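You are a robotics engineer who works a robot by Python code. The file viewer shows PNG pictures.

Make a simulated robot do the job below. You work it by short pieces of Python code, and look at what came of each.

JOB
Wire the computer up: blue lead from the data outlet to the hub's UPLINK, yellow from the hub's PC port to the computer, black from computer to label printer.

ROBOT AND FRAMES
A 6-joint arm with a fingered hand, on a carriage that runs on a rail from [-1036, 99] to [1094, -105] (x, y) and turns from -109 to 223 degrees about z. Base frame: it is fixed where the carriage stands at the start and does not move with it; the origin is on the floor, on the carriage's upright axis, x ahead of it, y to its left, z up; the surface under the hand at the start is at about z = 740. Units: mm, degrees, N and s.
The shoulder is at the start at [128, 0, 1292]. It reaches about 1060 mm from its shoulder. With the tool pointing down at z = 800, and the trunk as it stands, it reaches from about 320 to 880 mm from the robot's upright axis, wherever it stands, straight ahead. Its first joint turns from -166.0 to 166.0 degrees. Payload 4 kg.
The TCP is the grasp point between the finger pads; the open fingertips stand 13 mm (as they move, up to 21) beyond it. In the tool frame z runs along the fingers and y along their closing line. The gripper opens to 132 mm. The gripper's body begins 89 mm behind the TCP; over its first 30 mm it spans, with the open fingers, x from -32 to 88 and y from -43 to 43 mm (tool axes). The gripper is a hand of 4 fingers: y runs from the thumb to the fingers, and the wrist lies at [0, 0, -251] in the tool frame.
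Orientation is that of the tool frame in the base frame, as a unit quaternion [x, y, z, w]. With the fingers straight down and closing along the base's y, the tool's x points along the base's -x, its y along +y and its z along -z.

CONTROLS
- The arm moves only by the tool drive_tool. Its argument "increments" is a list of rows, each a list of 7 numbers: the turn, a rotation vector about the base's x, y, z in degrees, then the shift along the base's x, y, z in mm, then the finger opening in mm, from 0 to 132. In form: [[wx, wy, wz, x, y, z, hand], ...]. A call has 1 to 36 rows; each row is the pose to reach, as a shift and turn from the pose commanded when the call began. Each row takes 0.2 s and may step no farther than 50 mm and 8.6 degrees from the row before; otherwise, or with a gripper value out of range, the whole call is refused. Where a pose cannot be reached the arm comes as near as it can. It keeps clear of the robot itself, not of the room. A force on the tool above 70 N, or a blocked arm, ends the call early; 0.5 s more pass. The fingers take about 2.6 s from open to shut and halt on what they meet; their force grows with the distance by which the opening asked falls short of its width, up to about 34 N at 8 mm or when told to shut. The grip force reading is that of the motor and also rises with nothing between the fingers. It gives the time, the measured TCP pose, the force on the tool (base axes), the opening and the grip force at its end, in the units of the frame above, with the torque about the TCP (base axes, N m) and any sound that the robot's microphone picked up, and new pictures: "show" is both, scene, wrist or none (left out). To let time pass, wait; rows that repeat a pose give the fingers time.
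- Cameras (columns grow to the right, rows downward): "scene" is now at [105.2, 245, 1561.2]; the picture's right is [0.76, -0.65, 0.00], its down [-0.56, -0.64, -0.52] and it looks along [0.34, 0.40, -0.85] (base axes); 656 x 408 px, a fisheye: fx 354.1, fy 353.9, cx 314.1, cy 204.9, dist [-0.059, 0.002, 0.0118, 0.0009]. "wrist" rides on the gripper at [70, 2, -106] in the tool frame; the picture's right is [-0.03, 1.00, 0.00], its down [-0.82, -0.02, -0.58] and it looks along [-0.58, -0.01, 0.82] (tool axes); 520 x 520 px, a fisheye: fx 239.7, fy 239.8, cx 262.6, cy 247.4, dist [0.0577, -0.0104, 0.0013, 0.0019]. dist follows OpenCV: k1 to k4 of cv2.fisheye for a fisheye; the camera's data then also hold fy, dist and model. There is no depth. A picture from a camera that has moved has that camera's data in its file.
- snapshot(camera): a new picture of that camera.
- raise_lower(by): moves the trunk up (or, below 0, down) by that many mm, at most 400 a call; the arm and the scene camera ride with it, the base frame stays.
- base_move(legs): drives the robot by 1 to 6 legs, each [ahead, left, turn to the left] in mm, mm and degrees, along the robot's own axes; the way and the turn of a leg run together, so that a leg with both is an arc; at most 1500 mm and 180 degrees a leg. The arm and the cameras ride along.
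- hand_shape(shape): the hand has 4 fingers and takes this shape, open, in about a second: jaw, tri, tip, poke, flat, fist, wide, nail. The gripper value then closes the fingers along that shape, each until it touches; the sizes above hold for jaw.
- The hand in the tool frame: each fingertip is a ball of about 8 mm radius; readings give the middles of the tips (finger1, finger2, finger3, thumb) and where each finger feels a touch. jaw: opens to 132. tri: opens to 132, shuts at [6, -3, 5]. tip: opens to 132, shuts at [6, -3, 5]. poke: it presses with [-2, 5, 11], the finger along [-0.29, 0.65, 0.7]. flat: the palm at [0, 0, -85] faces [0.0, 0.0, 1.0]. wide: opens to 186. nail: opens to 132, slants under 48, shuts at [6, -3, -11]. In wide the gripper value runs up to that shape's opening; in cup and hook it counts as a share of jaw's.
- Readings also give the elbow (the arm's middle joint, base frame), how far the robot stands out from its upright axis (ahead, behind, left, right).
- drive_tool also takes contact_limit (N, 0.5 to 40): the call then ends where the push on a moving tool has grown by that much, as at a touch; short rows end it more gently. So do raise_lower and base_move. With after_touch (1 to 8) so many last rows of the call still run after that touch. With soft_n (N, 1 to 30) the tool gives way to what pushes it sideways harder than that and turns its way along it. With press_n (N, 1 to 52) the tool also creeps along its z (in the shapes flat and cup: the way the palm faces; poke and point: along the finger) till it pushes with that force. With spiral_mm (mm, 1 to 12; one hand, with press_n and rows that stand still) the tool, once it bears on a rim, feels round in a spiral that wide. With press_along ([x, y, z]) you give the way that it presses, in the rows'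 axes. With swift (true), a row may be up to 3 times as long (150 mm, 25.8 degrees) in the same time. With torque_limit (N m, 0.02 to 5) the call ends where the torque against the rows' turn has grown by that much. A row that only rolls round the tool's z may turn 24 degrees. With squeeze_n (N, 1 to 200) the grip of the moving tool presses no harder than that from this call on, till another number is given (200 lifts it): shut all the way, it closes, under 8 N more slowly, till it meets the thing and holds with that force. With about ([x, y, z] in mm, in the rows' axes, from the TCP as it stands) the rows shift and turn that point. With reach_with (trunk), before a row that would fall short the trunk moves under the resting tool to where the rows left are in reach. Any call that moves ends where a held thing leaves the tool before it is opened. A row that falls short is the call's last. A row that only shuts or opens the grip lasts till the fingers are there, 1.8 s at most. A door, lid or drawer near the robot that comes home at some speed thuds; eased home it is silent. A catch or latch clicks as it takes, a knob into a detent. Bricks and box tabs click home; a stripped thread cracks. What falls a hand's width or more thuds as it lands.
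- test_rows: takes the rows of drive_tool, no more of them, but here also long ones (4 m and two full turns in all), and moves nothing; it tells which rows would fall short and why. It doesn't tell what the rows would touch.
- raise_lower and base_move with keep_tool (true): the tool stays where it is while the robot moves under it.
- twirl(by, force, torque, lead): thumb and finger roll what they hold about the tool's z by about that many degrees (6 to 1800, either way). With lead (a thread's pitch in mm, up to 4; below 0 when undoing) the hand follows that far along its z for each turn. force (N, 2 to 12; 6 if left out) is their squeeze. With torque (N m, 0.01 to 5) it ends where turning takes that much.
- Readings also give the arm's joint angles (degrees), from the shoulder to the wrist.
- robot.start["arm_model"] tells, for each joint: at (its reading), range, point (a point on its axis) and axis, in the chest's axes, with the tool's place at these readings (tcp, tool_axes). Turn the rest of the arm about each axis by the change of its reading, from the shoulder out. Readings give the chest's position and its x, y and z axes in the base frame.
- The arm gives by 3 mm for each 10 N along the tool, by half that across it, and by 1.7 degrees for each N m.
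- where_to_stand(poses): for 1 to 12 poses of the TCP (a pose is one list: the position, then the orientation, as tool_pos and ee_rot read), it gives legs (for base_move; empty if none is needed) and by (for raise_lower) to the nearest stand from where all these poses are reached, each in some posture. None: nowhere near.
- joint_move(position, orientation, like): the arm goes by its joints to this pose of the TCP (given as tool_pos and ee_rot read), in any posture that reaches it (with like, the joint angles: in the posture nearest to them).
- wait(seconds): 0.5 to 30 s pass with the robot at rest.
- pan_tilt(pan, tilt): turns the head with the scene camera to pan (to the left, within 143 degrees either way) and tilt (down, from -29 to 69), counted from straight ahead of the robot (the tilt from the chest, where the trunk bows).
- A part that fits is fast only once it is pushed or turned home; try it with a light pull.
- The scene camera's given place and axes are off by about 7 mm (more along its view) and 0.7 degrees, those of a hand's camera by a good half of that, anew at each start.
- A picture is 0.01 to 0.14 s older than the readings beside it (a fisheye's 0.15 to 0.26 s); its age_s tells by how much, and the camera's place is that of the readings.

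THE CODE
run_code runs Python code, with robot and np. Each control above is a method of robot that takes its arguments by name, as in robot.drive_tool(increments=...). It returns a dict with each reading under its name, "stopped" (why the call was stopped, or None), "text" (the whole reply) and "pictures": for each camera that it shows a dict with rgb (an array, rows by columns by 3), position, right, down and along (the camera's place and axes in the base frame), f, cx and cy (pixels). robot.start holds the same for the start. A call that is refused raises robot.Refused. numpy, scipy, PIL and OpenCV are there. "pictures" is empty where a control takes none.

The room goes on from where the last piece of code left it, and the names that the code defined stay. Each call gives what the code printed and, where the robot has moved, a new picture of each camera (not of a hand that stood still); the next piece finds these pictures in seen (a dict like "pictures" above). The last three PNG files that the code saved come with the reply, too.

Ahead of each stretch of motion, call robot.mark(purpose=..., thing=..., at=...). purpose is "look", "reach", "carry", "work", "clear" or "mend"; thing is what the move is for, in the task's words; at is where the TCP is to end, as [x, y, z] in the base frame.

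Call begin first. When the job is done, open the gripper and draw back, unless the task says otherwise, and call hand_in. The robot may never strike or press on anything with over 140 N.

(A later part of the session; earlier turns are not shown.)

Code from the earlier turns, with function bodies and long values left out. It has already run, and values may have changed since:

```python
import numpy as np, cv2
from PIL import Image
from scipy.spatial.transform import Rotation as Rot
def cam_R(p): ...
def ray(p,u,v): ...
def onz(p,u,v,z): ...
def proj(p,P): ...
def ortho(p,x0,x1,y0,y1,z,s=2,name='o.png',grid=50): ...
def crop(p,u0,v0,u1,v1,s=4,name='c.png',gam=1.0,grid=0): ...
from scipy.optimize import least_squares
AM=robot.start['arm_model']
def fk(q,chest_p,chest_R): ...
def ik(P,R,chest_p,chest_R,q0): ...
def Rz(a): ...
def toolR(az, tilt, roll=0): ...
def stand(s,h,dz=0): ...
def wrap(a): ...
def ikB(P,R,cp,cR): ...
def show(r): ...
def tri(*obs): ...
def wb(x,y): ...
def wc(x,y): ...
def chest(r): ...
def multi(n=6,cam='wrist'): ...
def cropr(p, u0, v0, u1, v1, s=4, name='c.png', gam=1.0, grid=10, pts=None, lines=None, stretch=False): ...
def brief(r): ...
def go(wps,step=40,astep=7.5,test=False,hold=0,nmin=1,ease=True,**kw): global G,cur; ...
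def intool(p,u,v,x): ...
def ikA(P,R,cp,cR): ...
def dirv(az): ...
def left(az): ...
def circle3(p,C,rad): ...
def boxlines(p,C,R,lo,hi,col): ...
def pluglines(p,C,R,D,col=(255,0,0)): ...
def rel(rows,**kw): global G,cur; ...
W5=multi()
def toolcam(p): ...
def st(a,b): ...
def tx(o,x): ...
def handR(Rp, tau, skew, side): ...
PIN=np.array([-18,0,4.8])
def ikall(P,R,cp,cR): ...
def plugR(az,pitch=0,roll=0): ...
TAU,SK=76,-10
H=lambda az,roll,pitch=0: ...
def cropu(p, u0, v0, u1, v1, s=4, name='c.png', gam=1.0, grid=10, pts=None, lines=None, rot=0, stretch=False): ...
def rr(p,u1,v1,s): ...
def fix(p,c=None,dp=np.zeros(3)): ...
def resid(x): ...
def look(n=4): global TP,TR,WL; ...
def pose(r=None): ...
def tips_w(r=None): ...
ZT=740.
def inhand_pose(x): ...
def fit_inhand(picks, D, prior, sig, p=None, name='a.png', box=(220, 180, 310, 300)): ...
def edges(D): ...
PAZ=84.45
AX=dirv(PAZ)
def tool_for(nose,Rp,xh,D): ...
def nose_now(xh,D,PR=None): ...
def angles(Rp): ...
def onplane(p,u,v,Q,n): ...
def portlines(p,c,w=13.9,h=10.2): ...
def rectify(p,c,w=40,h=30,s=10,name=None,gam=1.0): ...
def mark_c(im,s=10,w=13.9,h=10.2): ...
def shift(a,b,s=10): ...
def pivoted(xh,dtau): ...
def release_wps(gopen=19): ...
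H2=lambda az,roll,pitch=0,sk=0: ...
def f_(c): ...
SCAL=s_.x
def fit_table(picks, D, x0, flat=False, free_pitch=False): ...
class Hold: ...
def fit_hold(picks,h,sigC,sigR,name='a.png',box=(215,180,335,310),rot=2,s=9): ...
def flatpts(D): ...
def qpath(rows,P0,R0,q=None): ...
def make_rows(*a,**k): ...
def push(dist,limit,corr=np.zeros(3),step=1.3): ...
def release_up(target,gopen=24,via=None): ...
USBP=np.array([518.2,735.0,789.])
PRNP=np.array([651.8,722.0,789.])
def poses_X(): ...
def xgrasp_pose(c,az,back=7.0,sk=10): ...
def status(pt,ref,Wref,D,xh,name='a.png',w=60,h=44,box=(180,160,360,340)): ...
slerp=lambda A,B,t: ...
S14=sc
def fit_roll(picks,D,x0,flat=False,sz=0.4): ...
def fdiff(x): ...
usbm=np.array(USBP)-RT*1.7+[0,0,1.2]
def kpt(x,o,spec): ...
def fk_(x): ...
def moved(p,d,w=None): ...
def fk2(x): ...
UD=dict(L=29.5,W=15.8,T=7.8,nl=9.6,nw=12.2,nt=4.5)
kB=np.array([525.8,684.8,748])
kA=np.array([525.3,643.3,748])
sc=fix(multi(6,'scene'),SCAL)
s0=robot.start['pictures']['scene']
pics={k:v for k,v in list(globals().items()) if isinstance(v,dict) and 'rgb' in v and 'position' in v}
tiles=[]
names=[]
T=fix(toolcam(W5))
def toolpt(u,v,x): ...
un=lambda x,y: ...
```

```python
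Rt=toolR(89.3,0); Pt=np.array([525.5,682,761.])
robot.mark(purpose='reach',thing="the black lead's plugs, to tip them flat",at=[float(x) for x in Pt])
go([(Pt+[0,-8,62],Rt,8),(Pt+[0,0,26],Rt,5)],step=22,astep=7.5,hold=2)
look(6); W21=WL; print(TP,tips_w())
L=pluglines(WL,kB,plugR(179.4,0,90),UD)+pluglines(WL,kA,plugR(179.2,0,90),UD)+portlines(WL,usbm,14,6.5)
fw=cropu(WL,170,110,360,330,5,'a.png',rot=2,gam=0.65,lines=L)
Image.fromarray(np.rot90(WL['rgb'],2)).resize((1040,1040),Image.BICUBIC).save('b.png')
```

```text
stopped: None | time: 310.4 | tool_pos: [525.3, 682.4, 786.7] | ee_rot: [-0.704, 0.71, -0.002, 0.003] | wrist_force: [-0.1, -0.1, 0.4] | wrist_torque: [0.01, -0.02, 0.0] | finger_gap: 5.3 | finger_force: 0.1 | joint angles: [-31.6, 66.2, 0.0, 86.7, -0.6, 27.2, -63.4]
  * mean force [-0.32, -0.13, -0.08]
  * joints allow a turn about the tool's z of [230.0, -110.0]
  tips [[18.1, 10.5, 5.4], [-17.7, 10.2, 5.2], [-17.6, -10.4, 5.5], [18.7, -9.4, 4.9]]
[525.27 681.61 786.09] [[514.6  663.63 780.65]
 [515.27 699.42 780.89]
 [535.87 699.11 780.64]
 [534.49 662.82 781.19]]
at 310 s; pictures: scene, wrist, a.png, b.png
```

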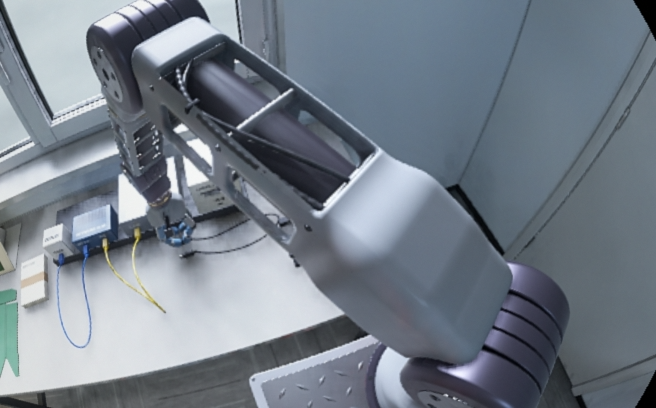

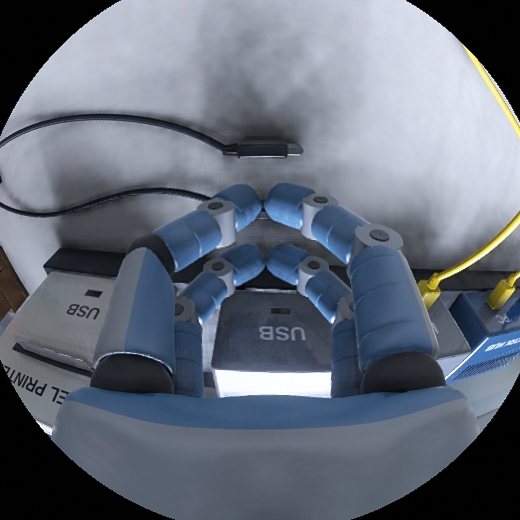

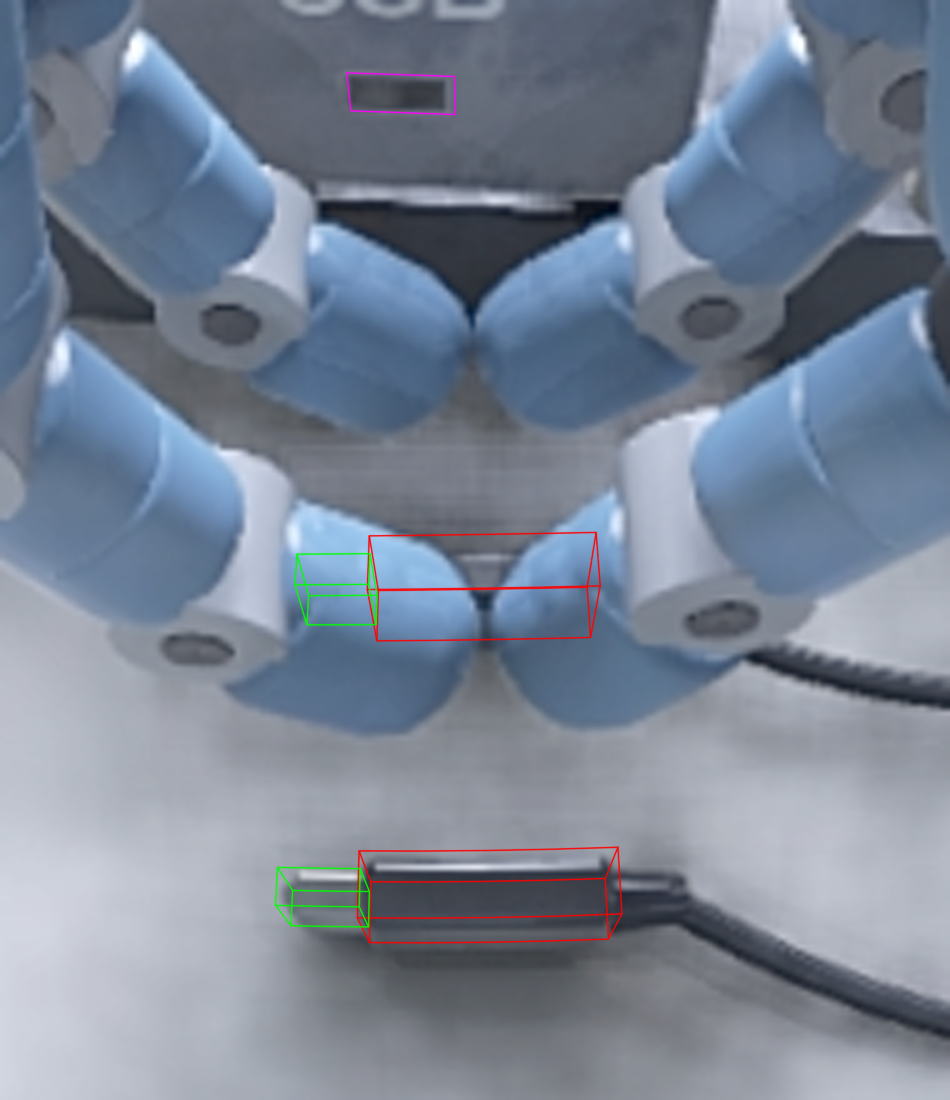

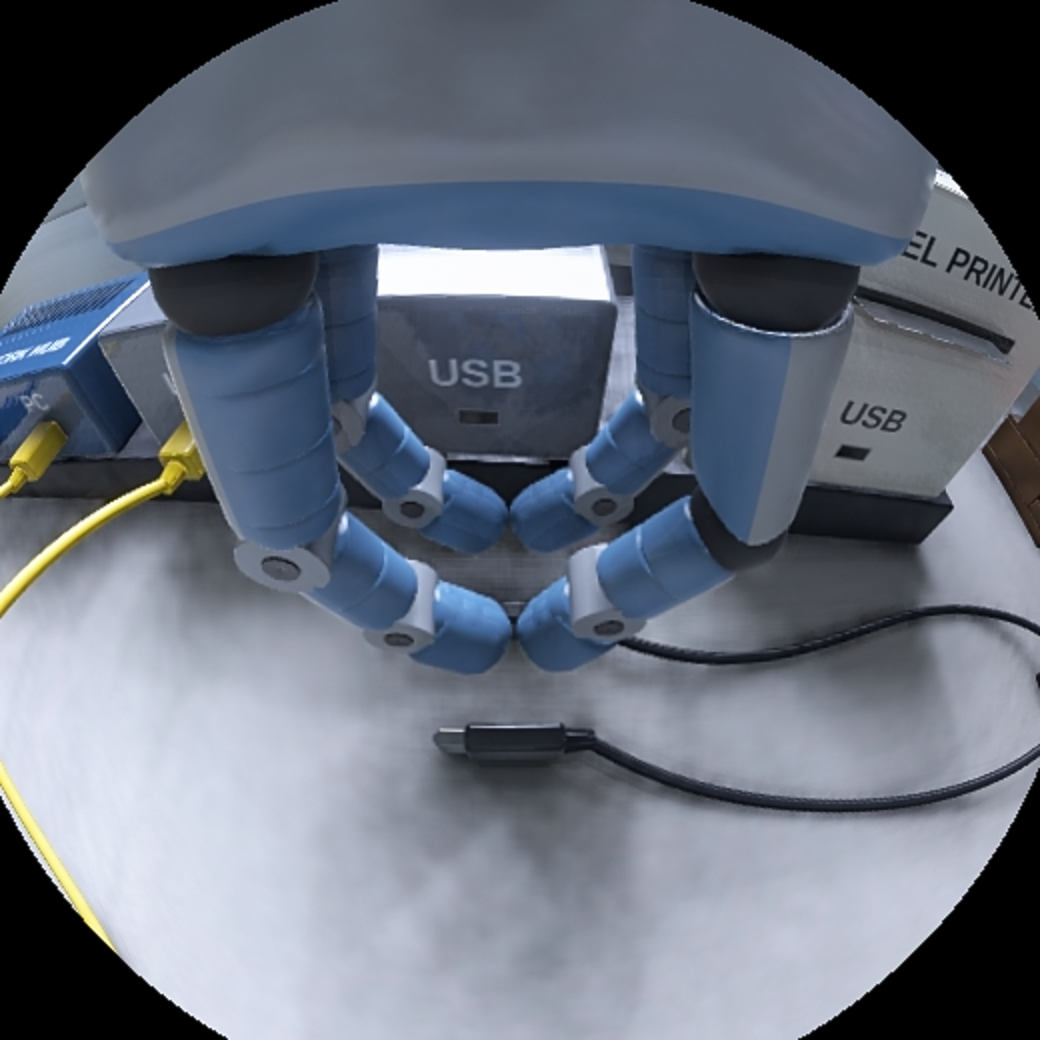

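```python
robot.mark(purpose='work',thing="tip the black lead's plugs flat",at=[525.4,662.0,764.5])
dz=760.5-786.4
rows=[[0,0,0,0,0,dz*0.45,5],[0,0,0,0,0,dz*0.85,5],[0,0,0,0,0,dz,5],[0,0,0,0,-1.5,dz,5]]
for dy,up in ((4.5,0.5),(7.5,1.5),(10.5,2.3),(13.5,3.0),(16.5,3.5),(19.5,3.8),(22,3.8),(22,3.8)): rows.append([0,0,0,0,-dy,dz+up,5])
rel(rows)
look(6); W22=WL; print(TP)
fw=cropu(WL,190,130,340,300,6,'a.png',rot=2,gam=0.6)
```

```text
stopped: None | time: 313.0 | tool_pos: [525.4, 659.7, 764.8] | ee_rot: [-0.704, 0.71, -0.001, 0.003] | wrist_force: [-0.5, -0.7, -0.5] | wrist_torque: [0.01, -0.02, 0.0] | finger_gap: 5.3 | finger_force: 0.0 | joint angles: [-32.5, 67.2, 0.0, 89.5, -0.8, 23.3, -62.3]
  * joints allow a turn about the tool's z of [230.0, -110.0]
  tips [[17.6, 11.2, 5.0], [-17.7, 10.2, 5.2], [-17.6, -10.4, 5.5], [18.7, -9.4, 4.9]]
[525.56 658.99 764.76]
at 313 s; pictures: scene, wrist, a.png
```

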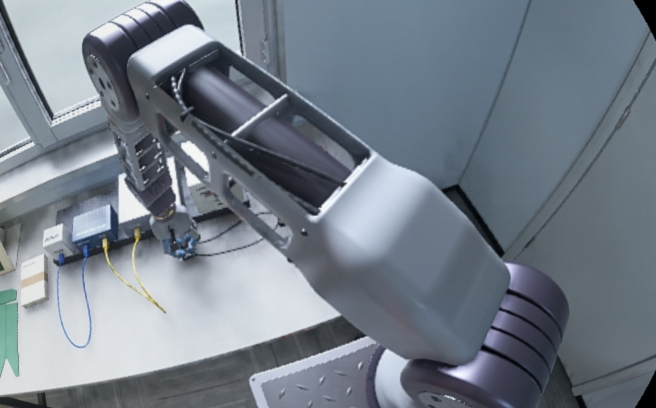

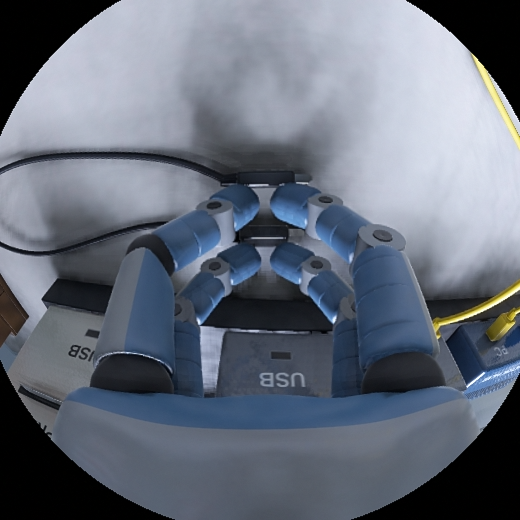

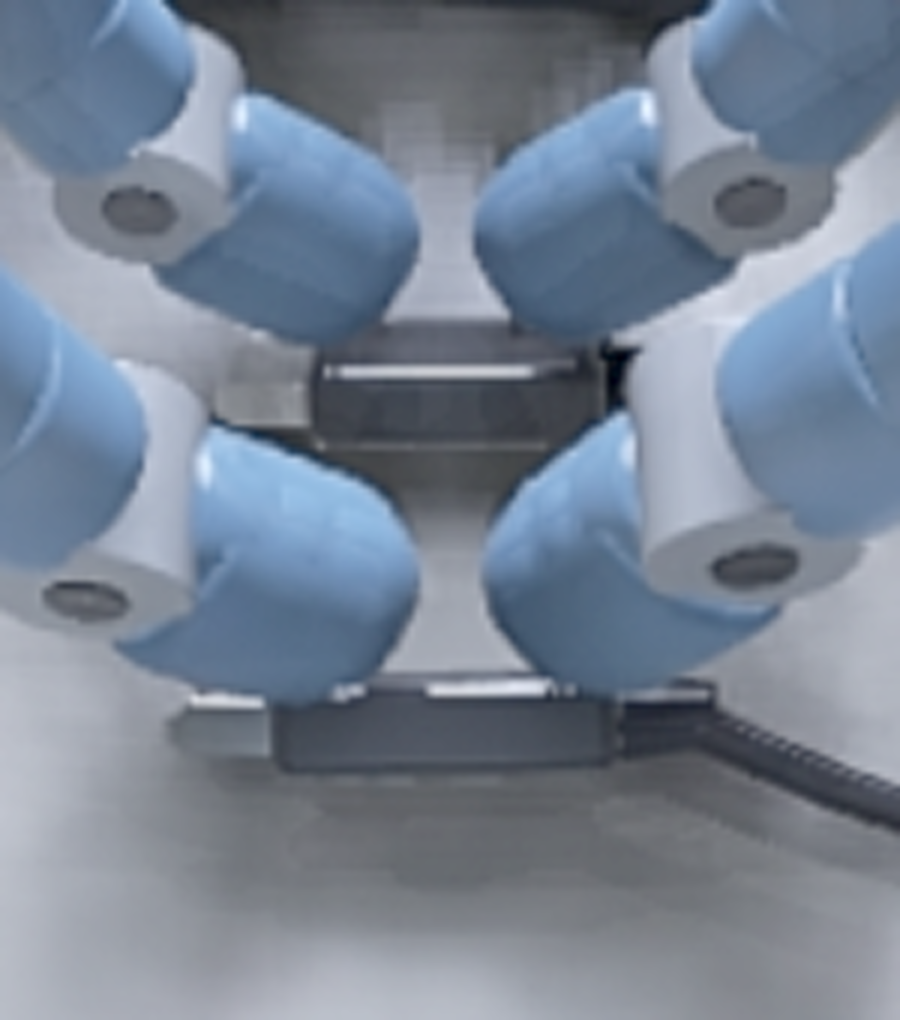

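```python
def sect(y,ro,D=UD):
    # cross-section corners of a plug tipped by ro about its near bottom edge at y
    c_,s_=np.cos(np.radians(ro)),np.sin(np.radians(ro)); u=np.array([0,c_,s_]); w=np.array([0,-s_,c_]); p=np.array([525.5,y,ZT])
    return dict(nb=p,fb=p+u*D['T'],nt=p+w*D['W'],ft=p+u*D['T']+w*D['W'])
def py(Q):
    u,v=proj(WL,Q); return (300-(v+.5))*6
for nm,ys,ros in (('kB',(676,678,680),(35,45,55,65)),('kA',(634,637,640),(15,25,35,45))):
    for y in ys:
        for ro in ros:
            S_=sect(y,ro); print(nm,y,ro,{k:int(py(v)) for k,v in S_.items()},S_['ft'][1:].round(1))
print(tips_w())
cropu(WL,215,160,320,260,10,'a.png',rot=2,gam=0.5)
sc=fix(multi(6,'scene'),SCAL); cropu(sc,160,225,230,270,14,'b.png',gam=0.7);
```

```text
kB 676 35 {'nb': 357, 'fb': 285, 'nt': 361, 'ft': 281} [673.3 757.4]
kB 676 45 {'nb': 357, 'fb': 286, 'nt': 389, 'ft': 311} [670.3 756.7]
kB 676 55 {'nb': 357, 'fb': 289, 'nt': 416, 'ft': 342} [667.5 755.5]
kB 676 65 {'nb': 357, 'fb': 294, 'nt': 440, 'ft': 374} [665.  753.7]
kB 678 35 {'nb': 342, 'fb': 270, 'nt': 344, 'ft': 265} [675.3 757.4]
kB 678 45 {'nb': 342, 'fb': 271, 'nt': 372, 'ft': 294} [672.3 756.7]
kB 678 55 {'nb': 342, 'fb': 274, 'nt': 399, 'ft': 325} [669.5 755.5]
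kB 678 65 {'nb': 342, 'fb': 279, 'nt': 423, 'ft': 356} [667.  753.7]
kB 680 35 {'nb': 327, 'fb': 256, 'nt': 328, 'ft': 249} [677.3 757.4]
kB 680 45 {'nb': 327, 'fb': 257, 'nt': 355, 'ft': 277} [674.3 756.7]
kB 680 55 {'nb': 327, 'fb': 259, 'nt': 382, 'ft': 308} [671.5 755.5]
kB 680 65 {'nb': 327, 'fb': 264, 'nt': 406, 'ft': 339} [669.  753.7]
kA 634 15 {'nb': 729, 'fb': 647, 'nt': 717, 'ft': 624} [637.4 757.3]
kA 634 25 {'nb': 729, 'fb': 647, 'nt': 749, 'ft': 656} [634.4 757.6]
kA 634 35 {'nb': 729, 'fb': 649, 'nt': 782, 'ft': 692} [631.3 757.4]
kA 634 45 {'nb': 729, 'fb': 653, 'nt': 812, 'ft': 729} [628.3 756.7]
kA 637 15 {'nb': 699, 'fb': 618, 'nt': 683, 'ft': 592} [640.4 757.3]
kA 637 25 {'nb': 699, 'fb': 617, 'nt': 716, 'ft': 623} [637.4 757.6]
kA 637 35 {'nb': 699, 'fb': 619, 'nt': 748, 'ft': 658} [634.3 757.4]
kA 637 45 {'nb': 699, 'fb': 623, 'nt': 778, 'ft': 695} [631.3 756.7]
kA 640 15 {'nb': 670, 'fb': 590, 'nt': 650, 'ft': 560} [643.4 757.3]
kA 640 25 {'nb': 670, 'fb': 589, 'nt': 682, 'ft': 591} [640.4 757.6]
kA 640 35 {'nb': 670, 'fb': 590, 'nt': 714, 'ft': 625} [637.3 757.4]
kA 640 45 {'nb': 670, 'fb': 594, 'nt': 744, 'ft': 661} [634.3 756.7]
[[514.21 641.52 759.66]
 [515.57 676.81 759.54]
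 [536.17 676.5  759.35]
 [534.8  640.21 759.87]]
at 313 s; pictures: a.png, b.png
```

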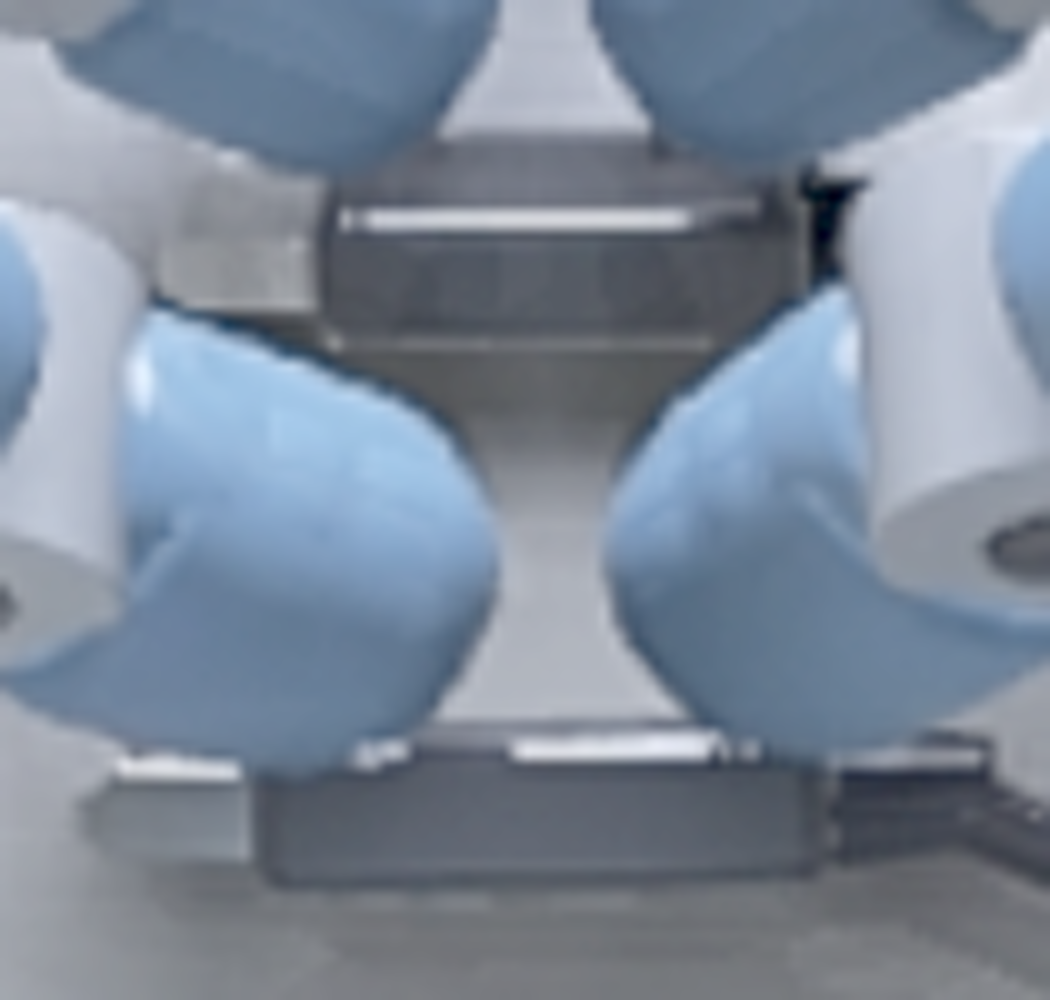

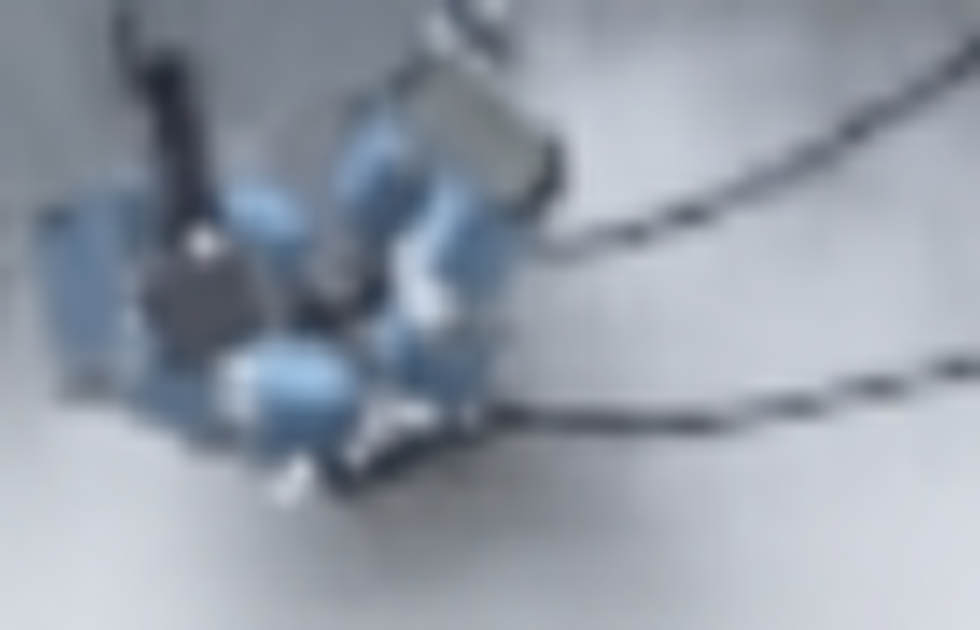

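```python
robot.mark(purpose='work',thing="tip the black lead's plugs flat",at=[525.4,644.5,761])
rel([[0,0,0,0,-4,3,5],[0,0,0,0,-8.5,5,5],[0,0,0,0,-12,4.5,5],[0,0,0,0,-14,2,5],[0,0,0,0,-15,-0.5,5],[0,0,0,0,-15.5,-2.3,5],[0,0,0,0,-15.5,-3.6,5],[0,0,0,0,-15.5,-3.6,5]],contact_limit=4)
look(6); W23=WL; print(TP,tips_w())
fw=cropu(WL,190,130,340,300,6,'a.png',rot=2,gam=0.55)
```

```text
stopped: stopped in row 8: the force on the tool changed by as much as was asked; the commanded pose now lies on the row's line, as far along as the tool got | time: 315.3 | tool_pos: [524.4, 644.6, 763.8] | ee_rot: [-0.704, 0.71, -0.002, 0.003] | wrist_force: [0.7, -0.1, 1.8] | wrist_torque: [0.0, -0.03, 0.0] | finger_gap: 5.3 | finger_force: 0.1 | joint angles: [-33.2, 66.5, 0.0, 92.2, -0.8, 21.4, -61.6]
  * touch [[23.0, 8.7, 14.2], None, [-17.1, -9.2, 14.2], [17.5, -11.0, 13.4]]
  * joints allow a turn about the tool's z of [230.0, -110.0]
  * stopped in row 8 the force on the tool changed by as much as was asked; the commanded pose now lies on the row's line, as far along as the tool got
  tips [[18.1, 10.3, 5.0], [-17.7, 10.2, 5.2], [-17.6, -10.4, 5.5], [18.0, -11.4, 5.3]]
[524.26 645.21 764.3 ] [[513.82 627.22 759.16]
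 [514.24 663.02 759.11]
 [534.84 662.73 758.93]
 [535.53 627.13 758.99]]
at 315 s; pictures: scene, wrist, a.png
```

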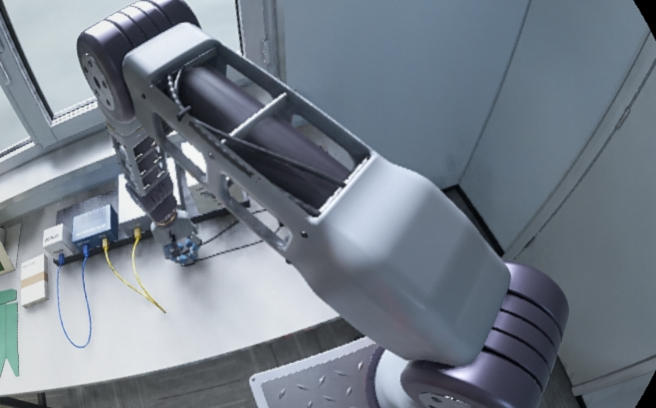

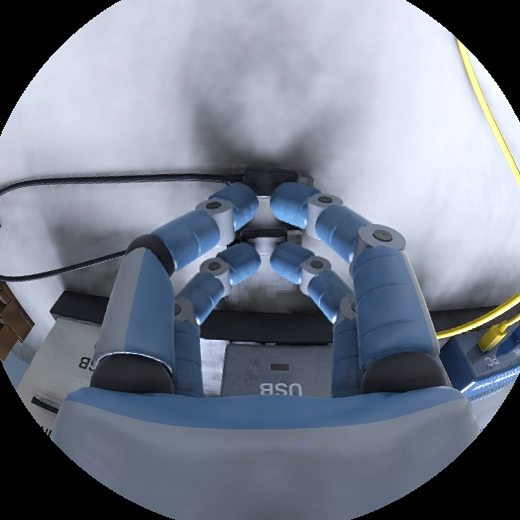

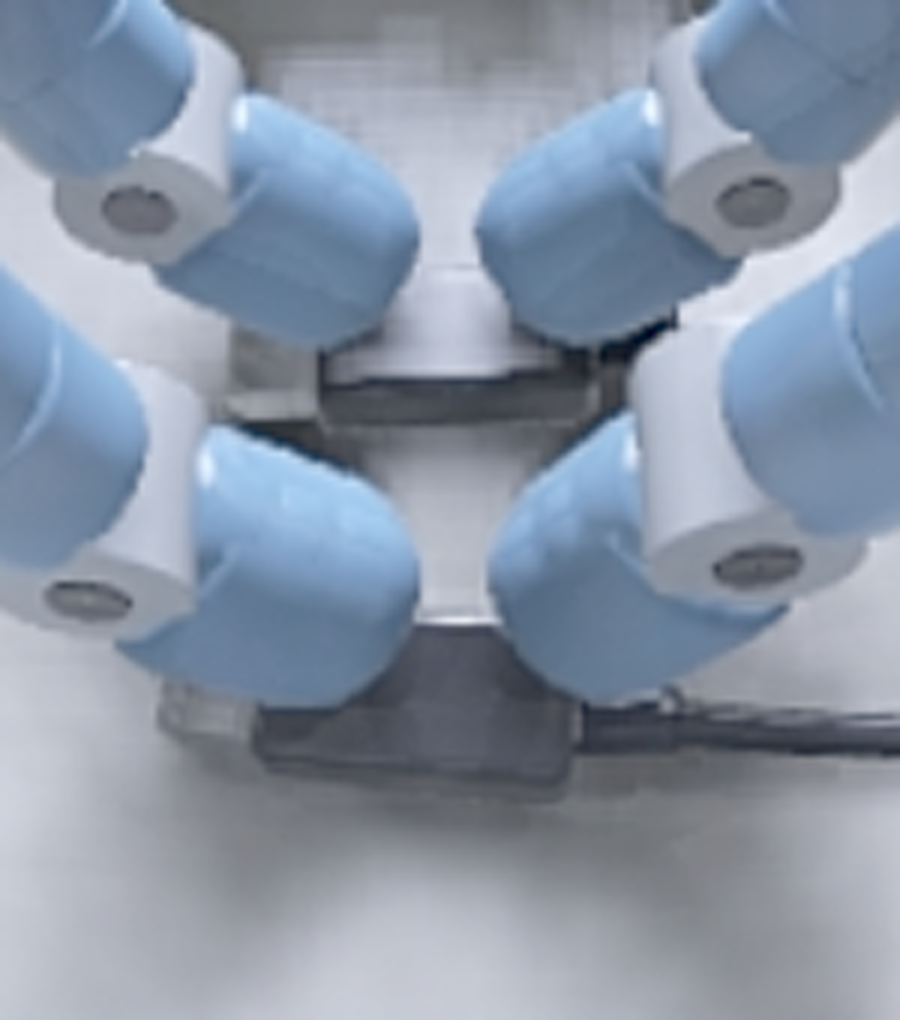

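```python
P,R=pose()
Rv=toolR(172,0); Pv=np.array([549,658,790.])
robot.mark(purpose='reach',thing="the black lead's plug for the computer",at=[float(x) for x in Pv])
rows=[[-1.5,0,0,0,0,1.5,5],[-3,0,0,0,0,4,5],[-4,0,0,0,0,8,5],[-3,0,0,0,1,14,6]]
rel(rows)
look(4); W24=WL
fw=cropu(WL,190,130,340,300,6,'a.png',rot=2,gam=0.55)
```

```text
stopped: None | time: 316.7 | tool_pos: [523.5, 645.8, 777.1] | ee_rot: [-0.703, 0.711, -0.018, -0.018] | wrist_force: [0.1, -1.3, -0.3] | wrist_torque: [0.01, 0.02, -0.01] | finger_gap: 5.4 | finger_force: 0.1 | joint angles: [-32.5, 65.6, 0.0, 90.5, 2.6, 26.6, -65.4]
  * joints allow a turn about the tool's z of [230.0, -100.0]
  tips [[17.7, 11.1, 4.9], [-17.7, 10.2, 5.2], [-17.5, -10.9, 4.1], [18.0, -11.4, 5.3]]
at 317 s; pictures: scene, wrist, a.png
```

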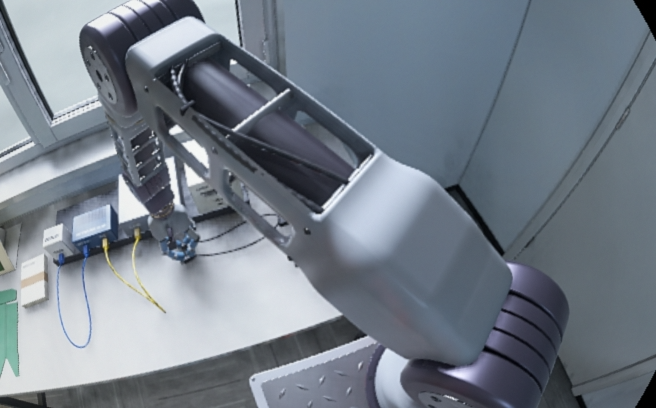

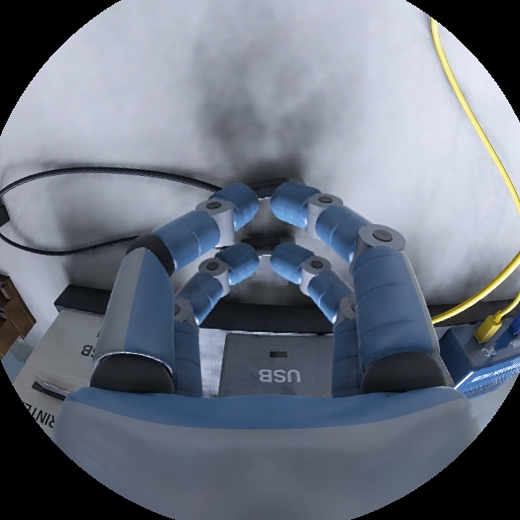

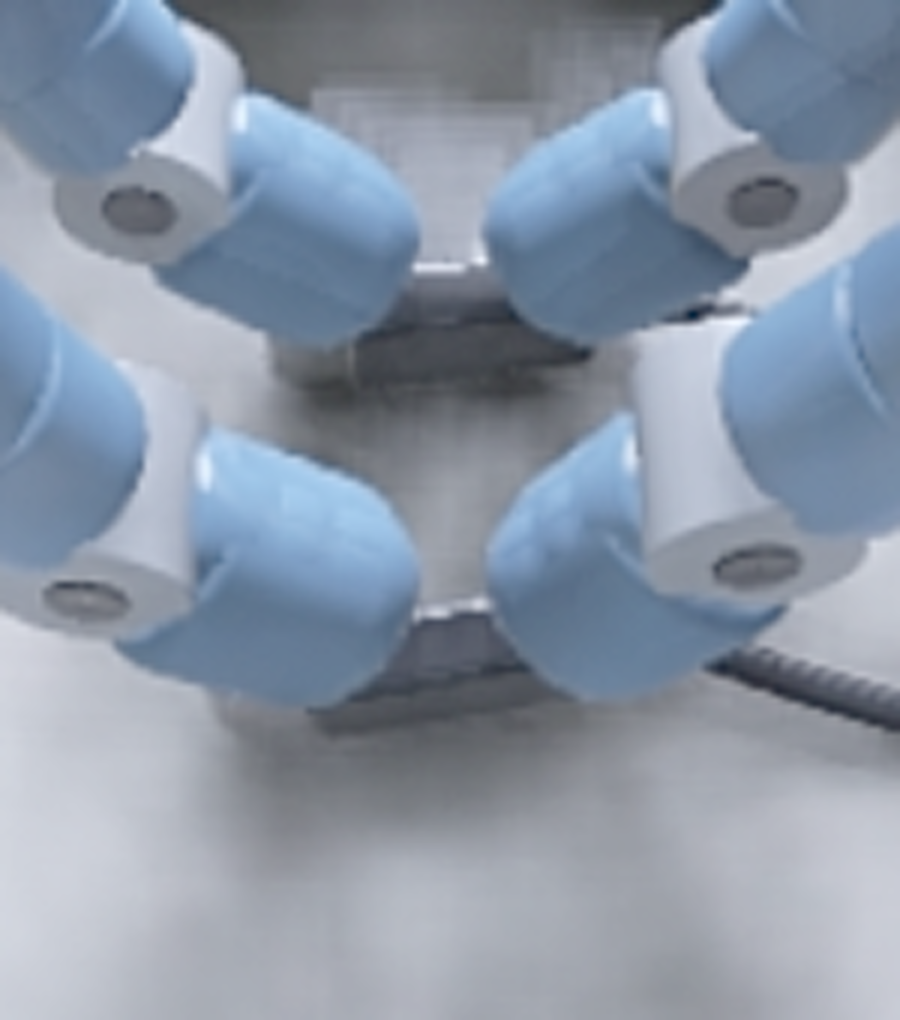

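```python
P,R=pose()
Rv=toolR(182,0); Pv=np.array([552,660,792.])
go([(P+[6,2,10],slerp(R,Rv,0.25),12),(Pv,Rv,24)],step=20,astep=8,hold=2)
look(6); W25=WL; print(TP)
fw=cropu(WL,195,150,345,310,7,'a.png',rot=2,gam=0.55)
Image.fromarray(np.rot90(WL['rgb'],2)).resize((1040,1040),Image.BICUBIC).save('b.png')
sc=fix(multi(6,'scene'),SCAL); cropu(sc,150,190,300,290,7,'c.png',gam=0.7);
```

```text
stopped: None | time: 320.0 | tool_pos: [552.8, 659.2, 789.9] | ee_rot: [1.0, 0.019, -0.001, 0.001] | wrist_force: [0.0, -1.2, 0.8] | wrist_torque: [0.03, 0.02, -0.01] | finger_gap: 22.1 | finger_force: 0.2 | joint angles: [-29.9, 63.2, 0.0, 94.0, 0.4, 22.9, -158.7]
  * mean force [0.0, 0.04, 0.06]
  * joints allow a turn about the tool's z of [330.0, -10.0]
  tips [[18.3, 19.8, 4.9], [-18.3, 18.8, 4.2], [-17.8, -17.7, 4.4], [18.2, -19.9, 5.2]]
[552.57 658.92 791.81]
at 320 s; pictures: scene, wrist, a.png, b.png, c.png
```

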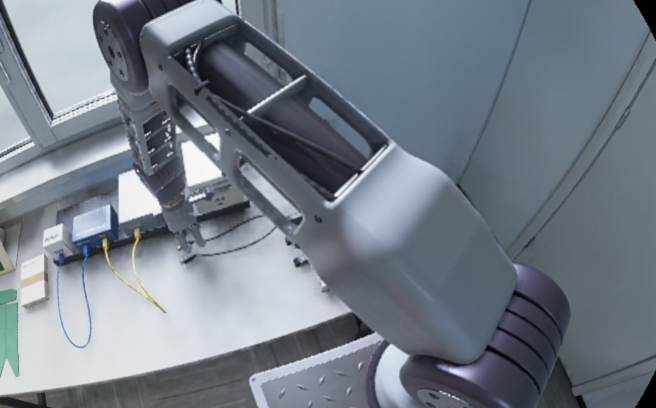

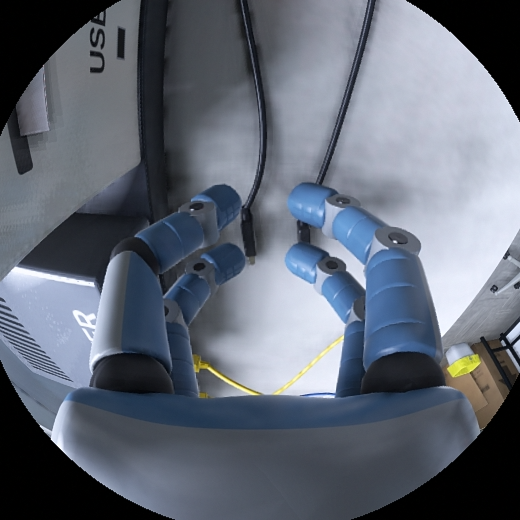

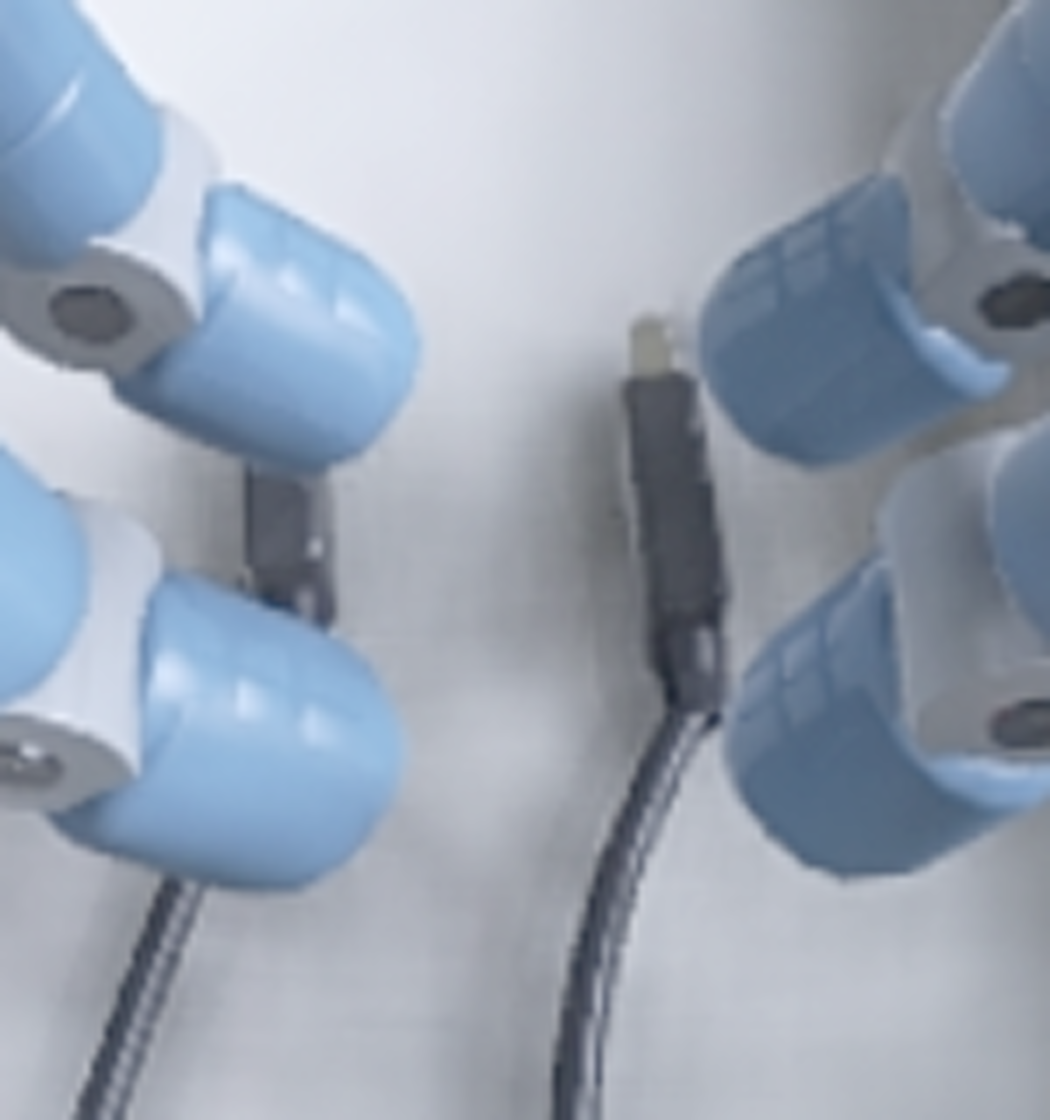

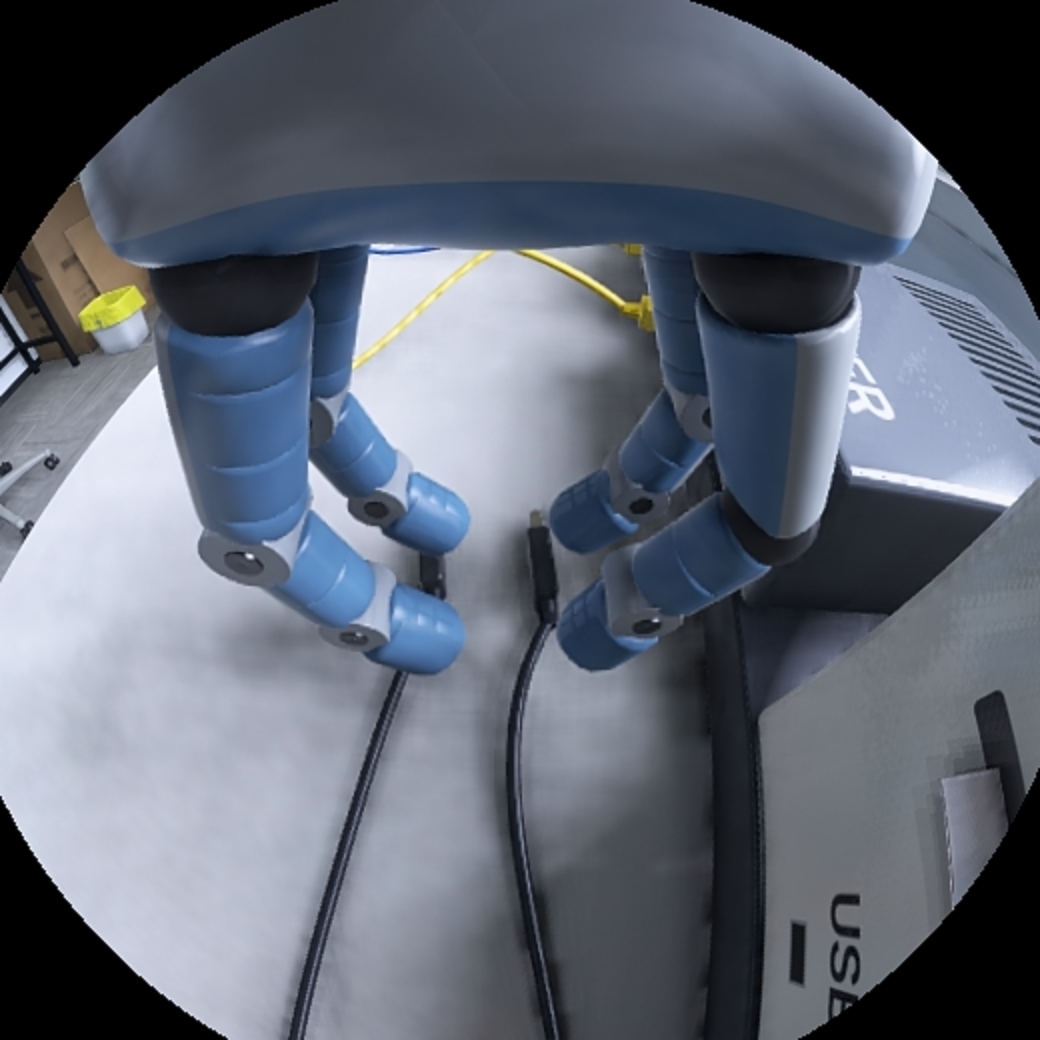

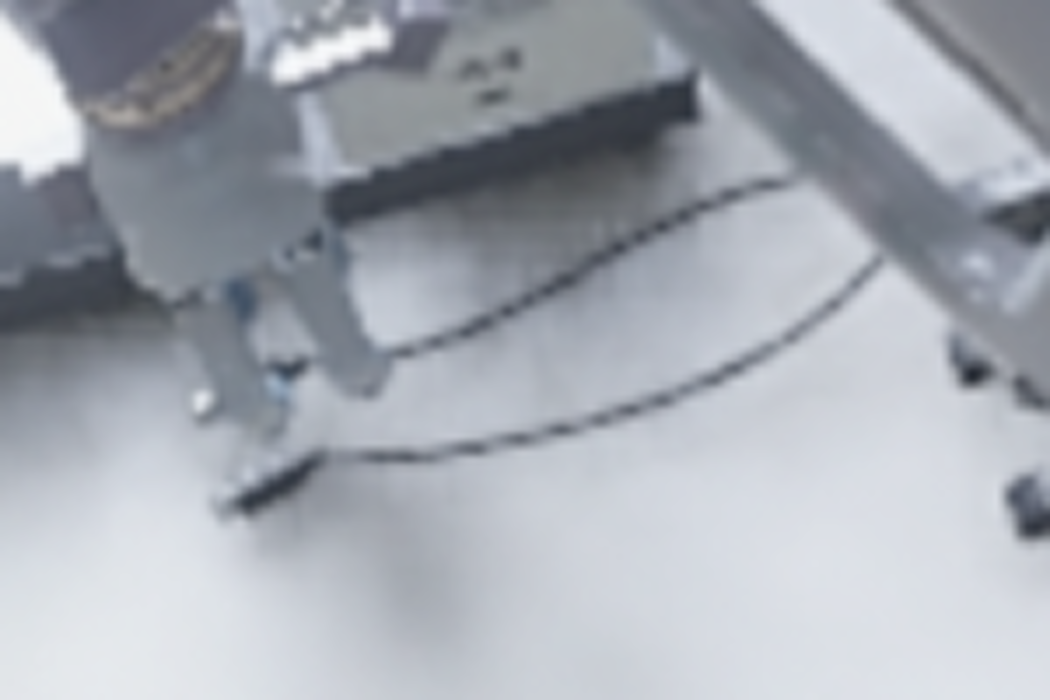

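```python
T=fix(toolcam(W5))
def joint(p1,p2):
    def f(x): return np.r_[proj(T,np.array([18+x[2],x[0],x[1]]))-p1,proj(T,np.array([-18+x[2],x[0],x[1]]))-p2]
    s=least_squares(f,[30,-10,9]); return s.x,s.fun
print('open24 finger distal',joint((344,200.5),(332,266)))
print('open24 thumb distal',joint((195,206),(199,266.5)))
print('open24 finger mid',toolpt(399,238,27))
print('closed RJ finger distal',joint((317,201),(318,265)),'mid',toolpt(380,235.5,27),toolpt(380,235.5,28))
print('open5 mid',toolpt(382,236,27))
picks=[((1,-1,1),fw(624,380)),((1,1,1),fw(692,370)),((-1,-1,1),fw(650,622)),((-1,1,1),fw(724,612))]
cB,azB,roB=fit_roll(picks,UD,[527,668,188],sz=0.5)
pk=[((-1,-1,1),fw(245,575)),((-1,1,1),fw(322,572))]
for q in (fw(285,575),fw(285,475),fw(185,885),fw(100,1115)): print(onz(*q,756),onz(*q,743))
ortho(WL,470,760,560,740,748,3.5,'o.png');
```

```text
open24 finger distal (array([ 34.55, -14.39,  10.46]), array([-0.14, -0.02,  0.16,  0.03]))
open24 thumb distal (array([-33.88,  -4.75,   4.17]), array([-3.51,  0.63,  4.09, -0.88]))
open24 finger mid [ 27.    47.6  -41.66]
closed RJ finger distal (array([25.96, -8.92,  7.4 ]), array([ 4.05,  0.44, -4.78, -0.67])) mid [ 27.    40.65 -40.01] [ 28.    39.69 -41.57]
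open5 mid [ 27.    41.3  -40.33]
fit [528.16 669.99 184.93  -0.06  -7.69] [ 0.6  0.1 -0.5  0.1  0.7 -0.1 -0.7 -0.  -0.1 -0.5]
[539.18 630.77 756.  ] [531.58 627.97 743.  ]
[527.34 629.41 756.  ] [518.64 626.49 743.  ]
[571.7  625.03 756.  ] [567.08 621.71 743.  ]
[593.1  620.04 756.  ] [590.46 616.26 743.  ]
at 320 s; pictures: o.png
```

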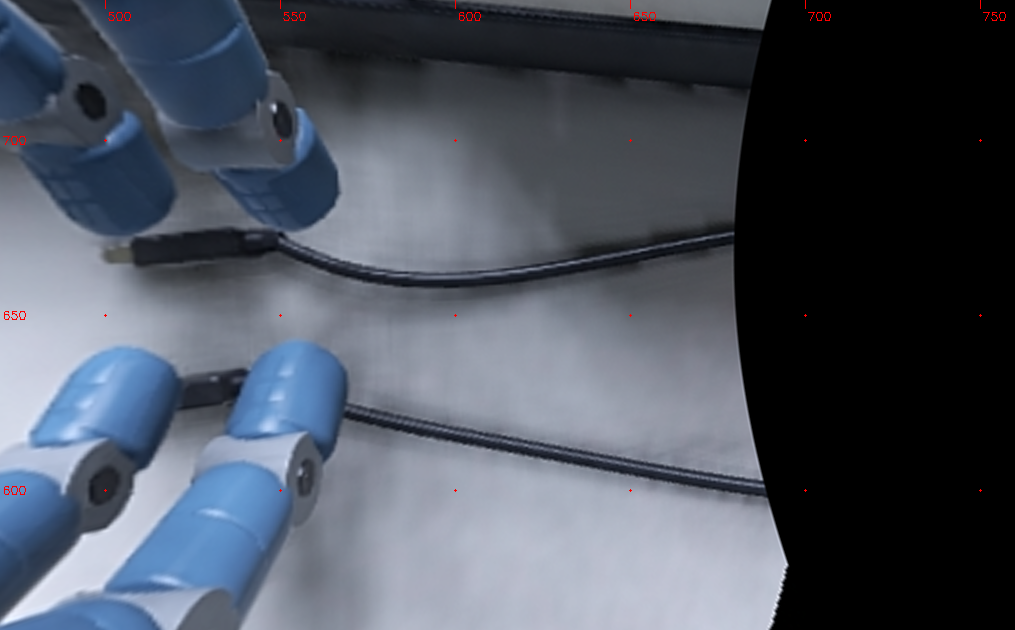

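```python
def xg(c,az,azh,back=7.0,zp=9.6):
    Rg=handR(plugR(azh,0,90),TAU,0,1); pin=np.array(c,float)-dirv(az)*back; pin[2]=ZT+zp; return pin-Rg@PIN,Rg
print(PIN,TAU)
XU=np.array([-16.3,-0.5,10.5,76,2,0])
PgB,RgB=xg(cB,185,169)
poses={'graspB':(PgB,RgB),'preB':(PgB+[20,-15,70],RgB),'usb':tool_for(usbm+AX*10,plugR(PAZ,-3.5,180),XU,UD),'usbpre':tool_for(usbm-AX*50+[0,0,18],plugR(PAZ,-3.5,180),XU,UD),
 'graspA':xg([530,525,748],190,190),'graspA2':xg([480,510,748],185,185),'prn':tool_for(np.array(PRNP)+AX*10,plugR(PAZ,-3.5,180),XU,UD),'prnpre':tool_for(np.array(PRNP)-AX*50+[0,0,18],plugR(PAZ,-3.5,180),XU,UD)}
for s_ in (760,480,430,380):
    cp2,cR2=stand(s_,84,-74); cp2=cp2+cR2@np.array([204-128.4,0,0]); print(s_)
    for k,(Pq,Rq) in poses.items():
        q,q2,e=ikall(Pq,Rq,cp2,cR2); print('   ',k,np.round(Pq),np.round(q2),round(e,2))
```

```text
[-18.    0.    4.8] 76
760
    graspB [535. 671. 768.] [ -6.  87.   0.  89. 100.  75. -86.] 0.0
    preB [555. 656. 838.] [ -4.  77.   0. 100.  98.  76. -87.] 0.0
    usb [533. 713. 792.] [ -38.   88.    0.  103. -157.   94.    6.] 0.0
    usbpre [527. 653. 810.] [ -44.   86.    0.  111. -150.  100.   10.] 0.0
    graspA [537. 526. 768.] [ -6.  86.   0.  98.  81.  75. -94.] 0.0
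    graspA2 [487. 511. 768.] [-13.  86.   0. 103.  94.  76. -99.] 0.0
    prn [668. 700. 791.] [ -19.   90.    0.  111. -176.  105.    3.] 0.0
    prnpre [662. 640. 809.] [ -23.   90.    0.  120. -171.  114.    6.] 0.0
480
    graspB [535. 671. 768.] [ 25.  89.   0.  79.  68.  80. -78.] 0.0
    preB [555. 656. 838.] [ 27.  79.   0.  89.  66.  81. -79.] 0.0
    usb [533. 713. 792.] [  7.  90.   0. 113. 158. 106.  -7.] 0.0
    usbpre [527. 653. 810.] [  9.  91.   0. 122. 155. 114. -12.] 0.0
    graspA [537. 526. 768.] [ 28.  87.   0.  88.  45.  79. -86.] 0.0
    graspA2 [487. 511. 768.] [ 26.  86.   0.  98.  54.  74. -93.] 0.0
    prn [668. 700. 791.] [ 29.  89.   0. 107. 137.  96. -10.] 0.0
    prnpre [662. 640. 809.] [ 34.  88.   0. 116. 130. 100. -17.] 0.0
430
    graspB [535. 671. 768.] [ 29.  90.   0.  74.  63.  83. -75.] 0.0
    preB [555. 656. 838.] [ 32.  80.   0.  84.  61.  83. -76.] 0.0
    usb [533. 713. 792.] [ 16.  90.   0. 111. 149. 103.  -9.] 0.0
    usbpre [527. 653. 810.] [ 19.  90.   0. 120. 144. 110. -16.] 0.0
    graspA [537. 526. 768.] [ 33.  88.   0.  83.  40.  83. -84.] 0.0
    graspA2 [487. 511. 768.] [ 31.  86.   0.  94.  48.  76. -90.] 0.0
    prn [668. 700. 791.] [ 35.  88.   0. 104. 130.  92.  -8.] 0.0
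    prnpre [662. 640. 809.] [ 41.  87.   0. 112. 124.  95. -14.] 0.0
380
    graspB [535. 671. 768.] [ 33.  91.   0.  68.  59.  86. -72.] 0.0
    preB [555. 656. 838.] [ 36.  82.   0.  78.  57.  87. -73.] 0.0
    usb [533. 713. 792.] [ 24.  89.   0. 109. 142.  99. -10.] 0.0
    usbpre [527. 653. 810.] [ 28.  89.   0. 118. 136. 104. -17.] 0.0
    graspA [537. 526. 768.] [ 37.  89.   0.  77.  36.  87. -82.] 0.0
    graspA2 [487. 511. 768.] [ 36.  87.   0.  89.  42.  79. -87.] 0.0
    prn [668. 700. 791.] [ 41.  88.   0.  99. 125.  89.  -4.] 0.0
    prnpre [662. 640. 809.] [ 47.  86.   0. 108. 119.  91. -11.] 0.0
at 320 s; pictures: none, as the robot has not moved
```

```python
def frames(q,chest_p,chest_R):
    R=np.eye(3); t=np.zeros(3); out={}
    for i in range(7):
        if i==2: continue
        a=np.array(AM['axis'][i]); a=a/np.linalg.norm(a); p=np.array(AM['point'][i])
        out[i]=(chest_p+chest_R@(R@p+t),chest_R@R@a)
        Ri=Rot.from_rotvec(a*np.radians(q[i]-AM['at'][i])).as_matrix()
        t=t+R@(p-Ri@p); R=R@Ri
    return out
def ring(c,a,r,n=40):
    u=np.cross(a,[0.1,0.2,1]); u/=np.linalg.norm(u); v=np.cross(a,u); t=np.linspace(0,2*np.pi,n); return c+r*(np.outer(np.cos(t),u)+np.outer(np.sin(t),v))
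q14=np.array([40.2,79.0,0,108.7,52.5,71.3,-96.5]); cp14=np.array([235.6,181.9,1217.3]); cR14=Rz(83.7)
F=frames(q14,cp14,cR14); P14,R14=fk(q14,cp14,cR14); Wc=P14-251*R14[:,2]; print(Wc,F[4],F[5],F[6])
L=[]
for d,col in ((-60,(255,0,0)),(0,(0,255,0)),(60,(0,0,255))): L.append((proj(S14,ring(Wc+F[5][1]*d,F[5][1],40)),col))
L.append((proj(S14,np.array([P14,Wc,F[3][0]])),(255,255,0)))
cropu(S14,320,130,490,290,6,'a.png',lines=L,gam=0.7)
cropu(S14,320,130,490,290,6,'b.png',gam=0.7);
```

```text
[535.   466.32 880.82] (array([ 560.14,  489.9 , 1134.26]), array([-0.1 , -0.09, -0.99])) (array([535.28, 466.28, 880.89]), array([ 0.15,  0.98, -0.11])) (array([467.88, 474.84, 864.06]), array([-0.96,  0.12, -0.24]))
at 320 s; pictures: a.png, b.png
```

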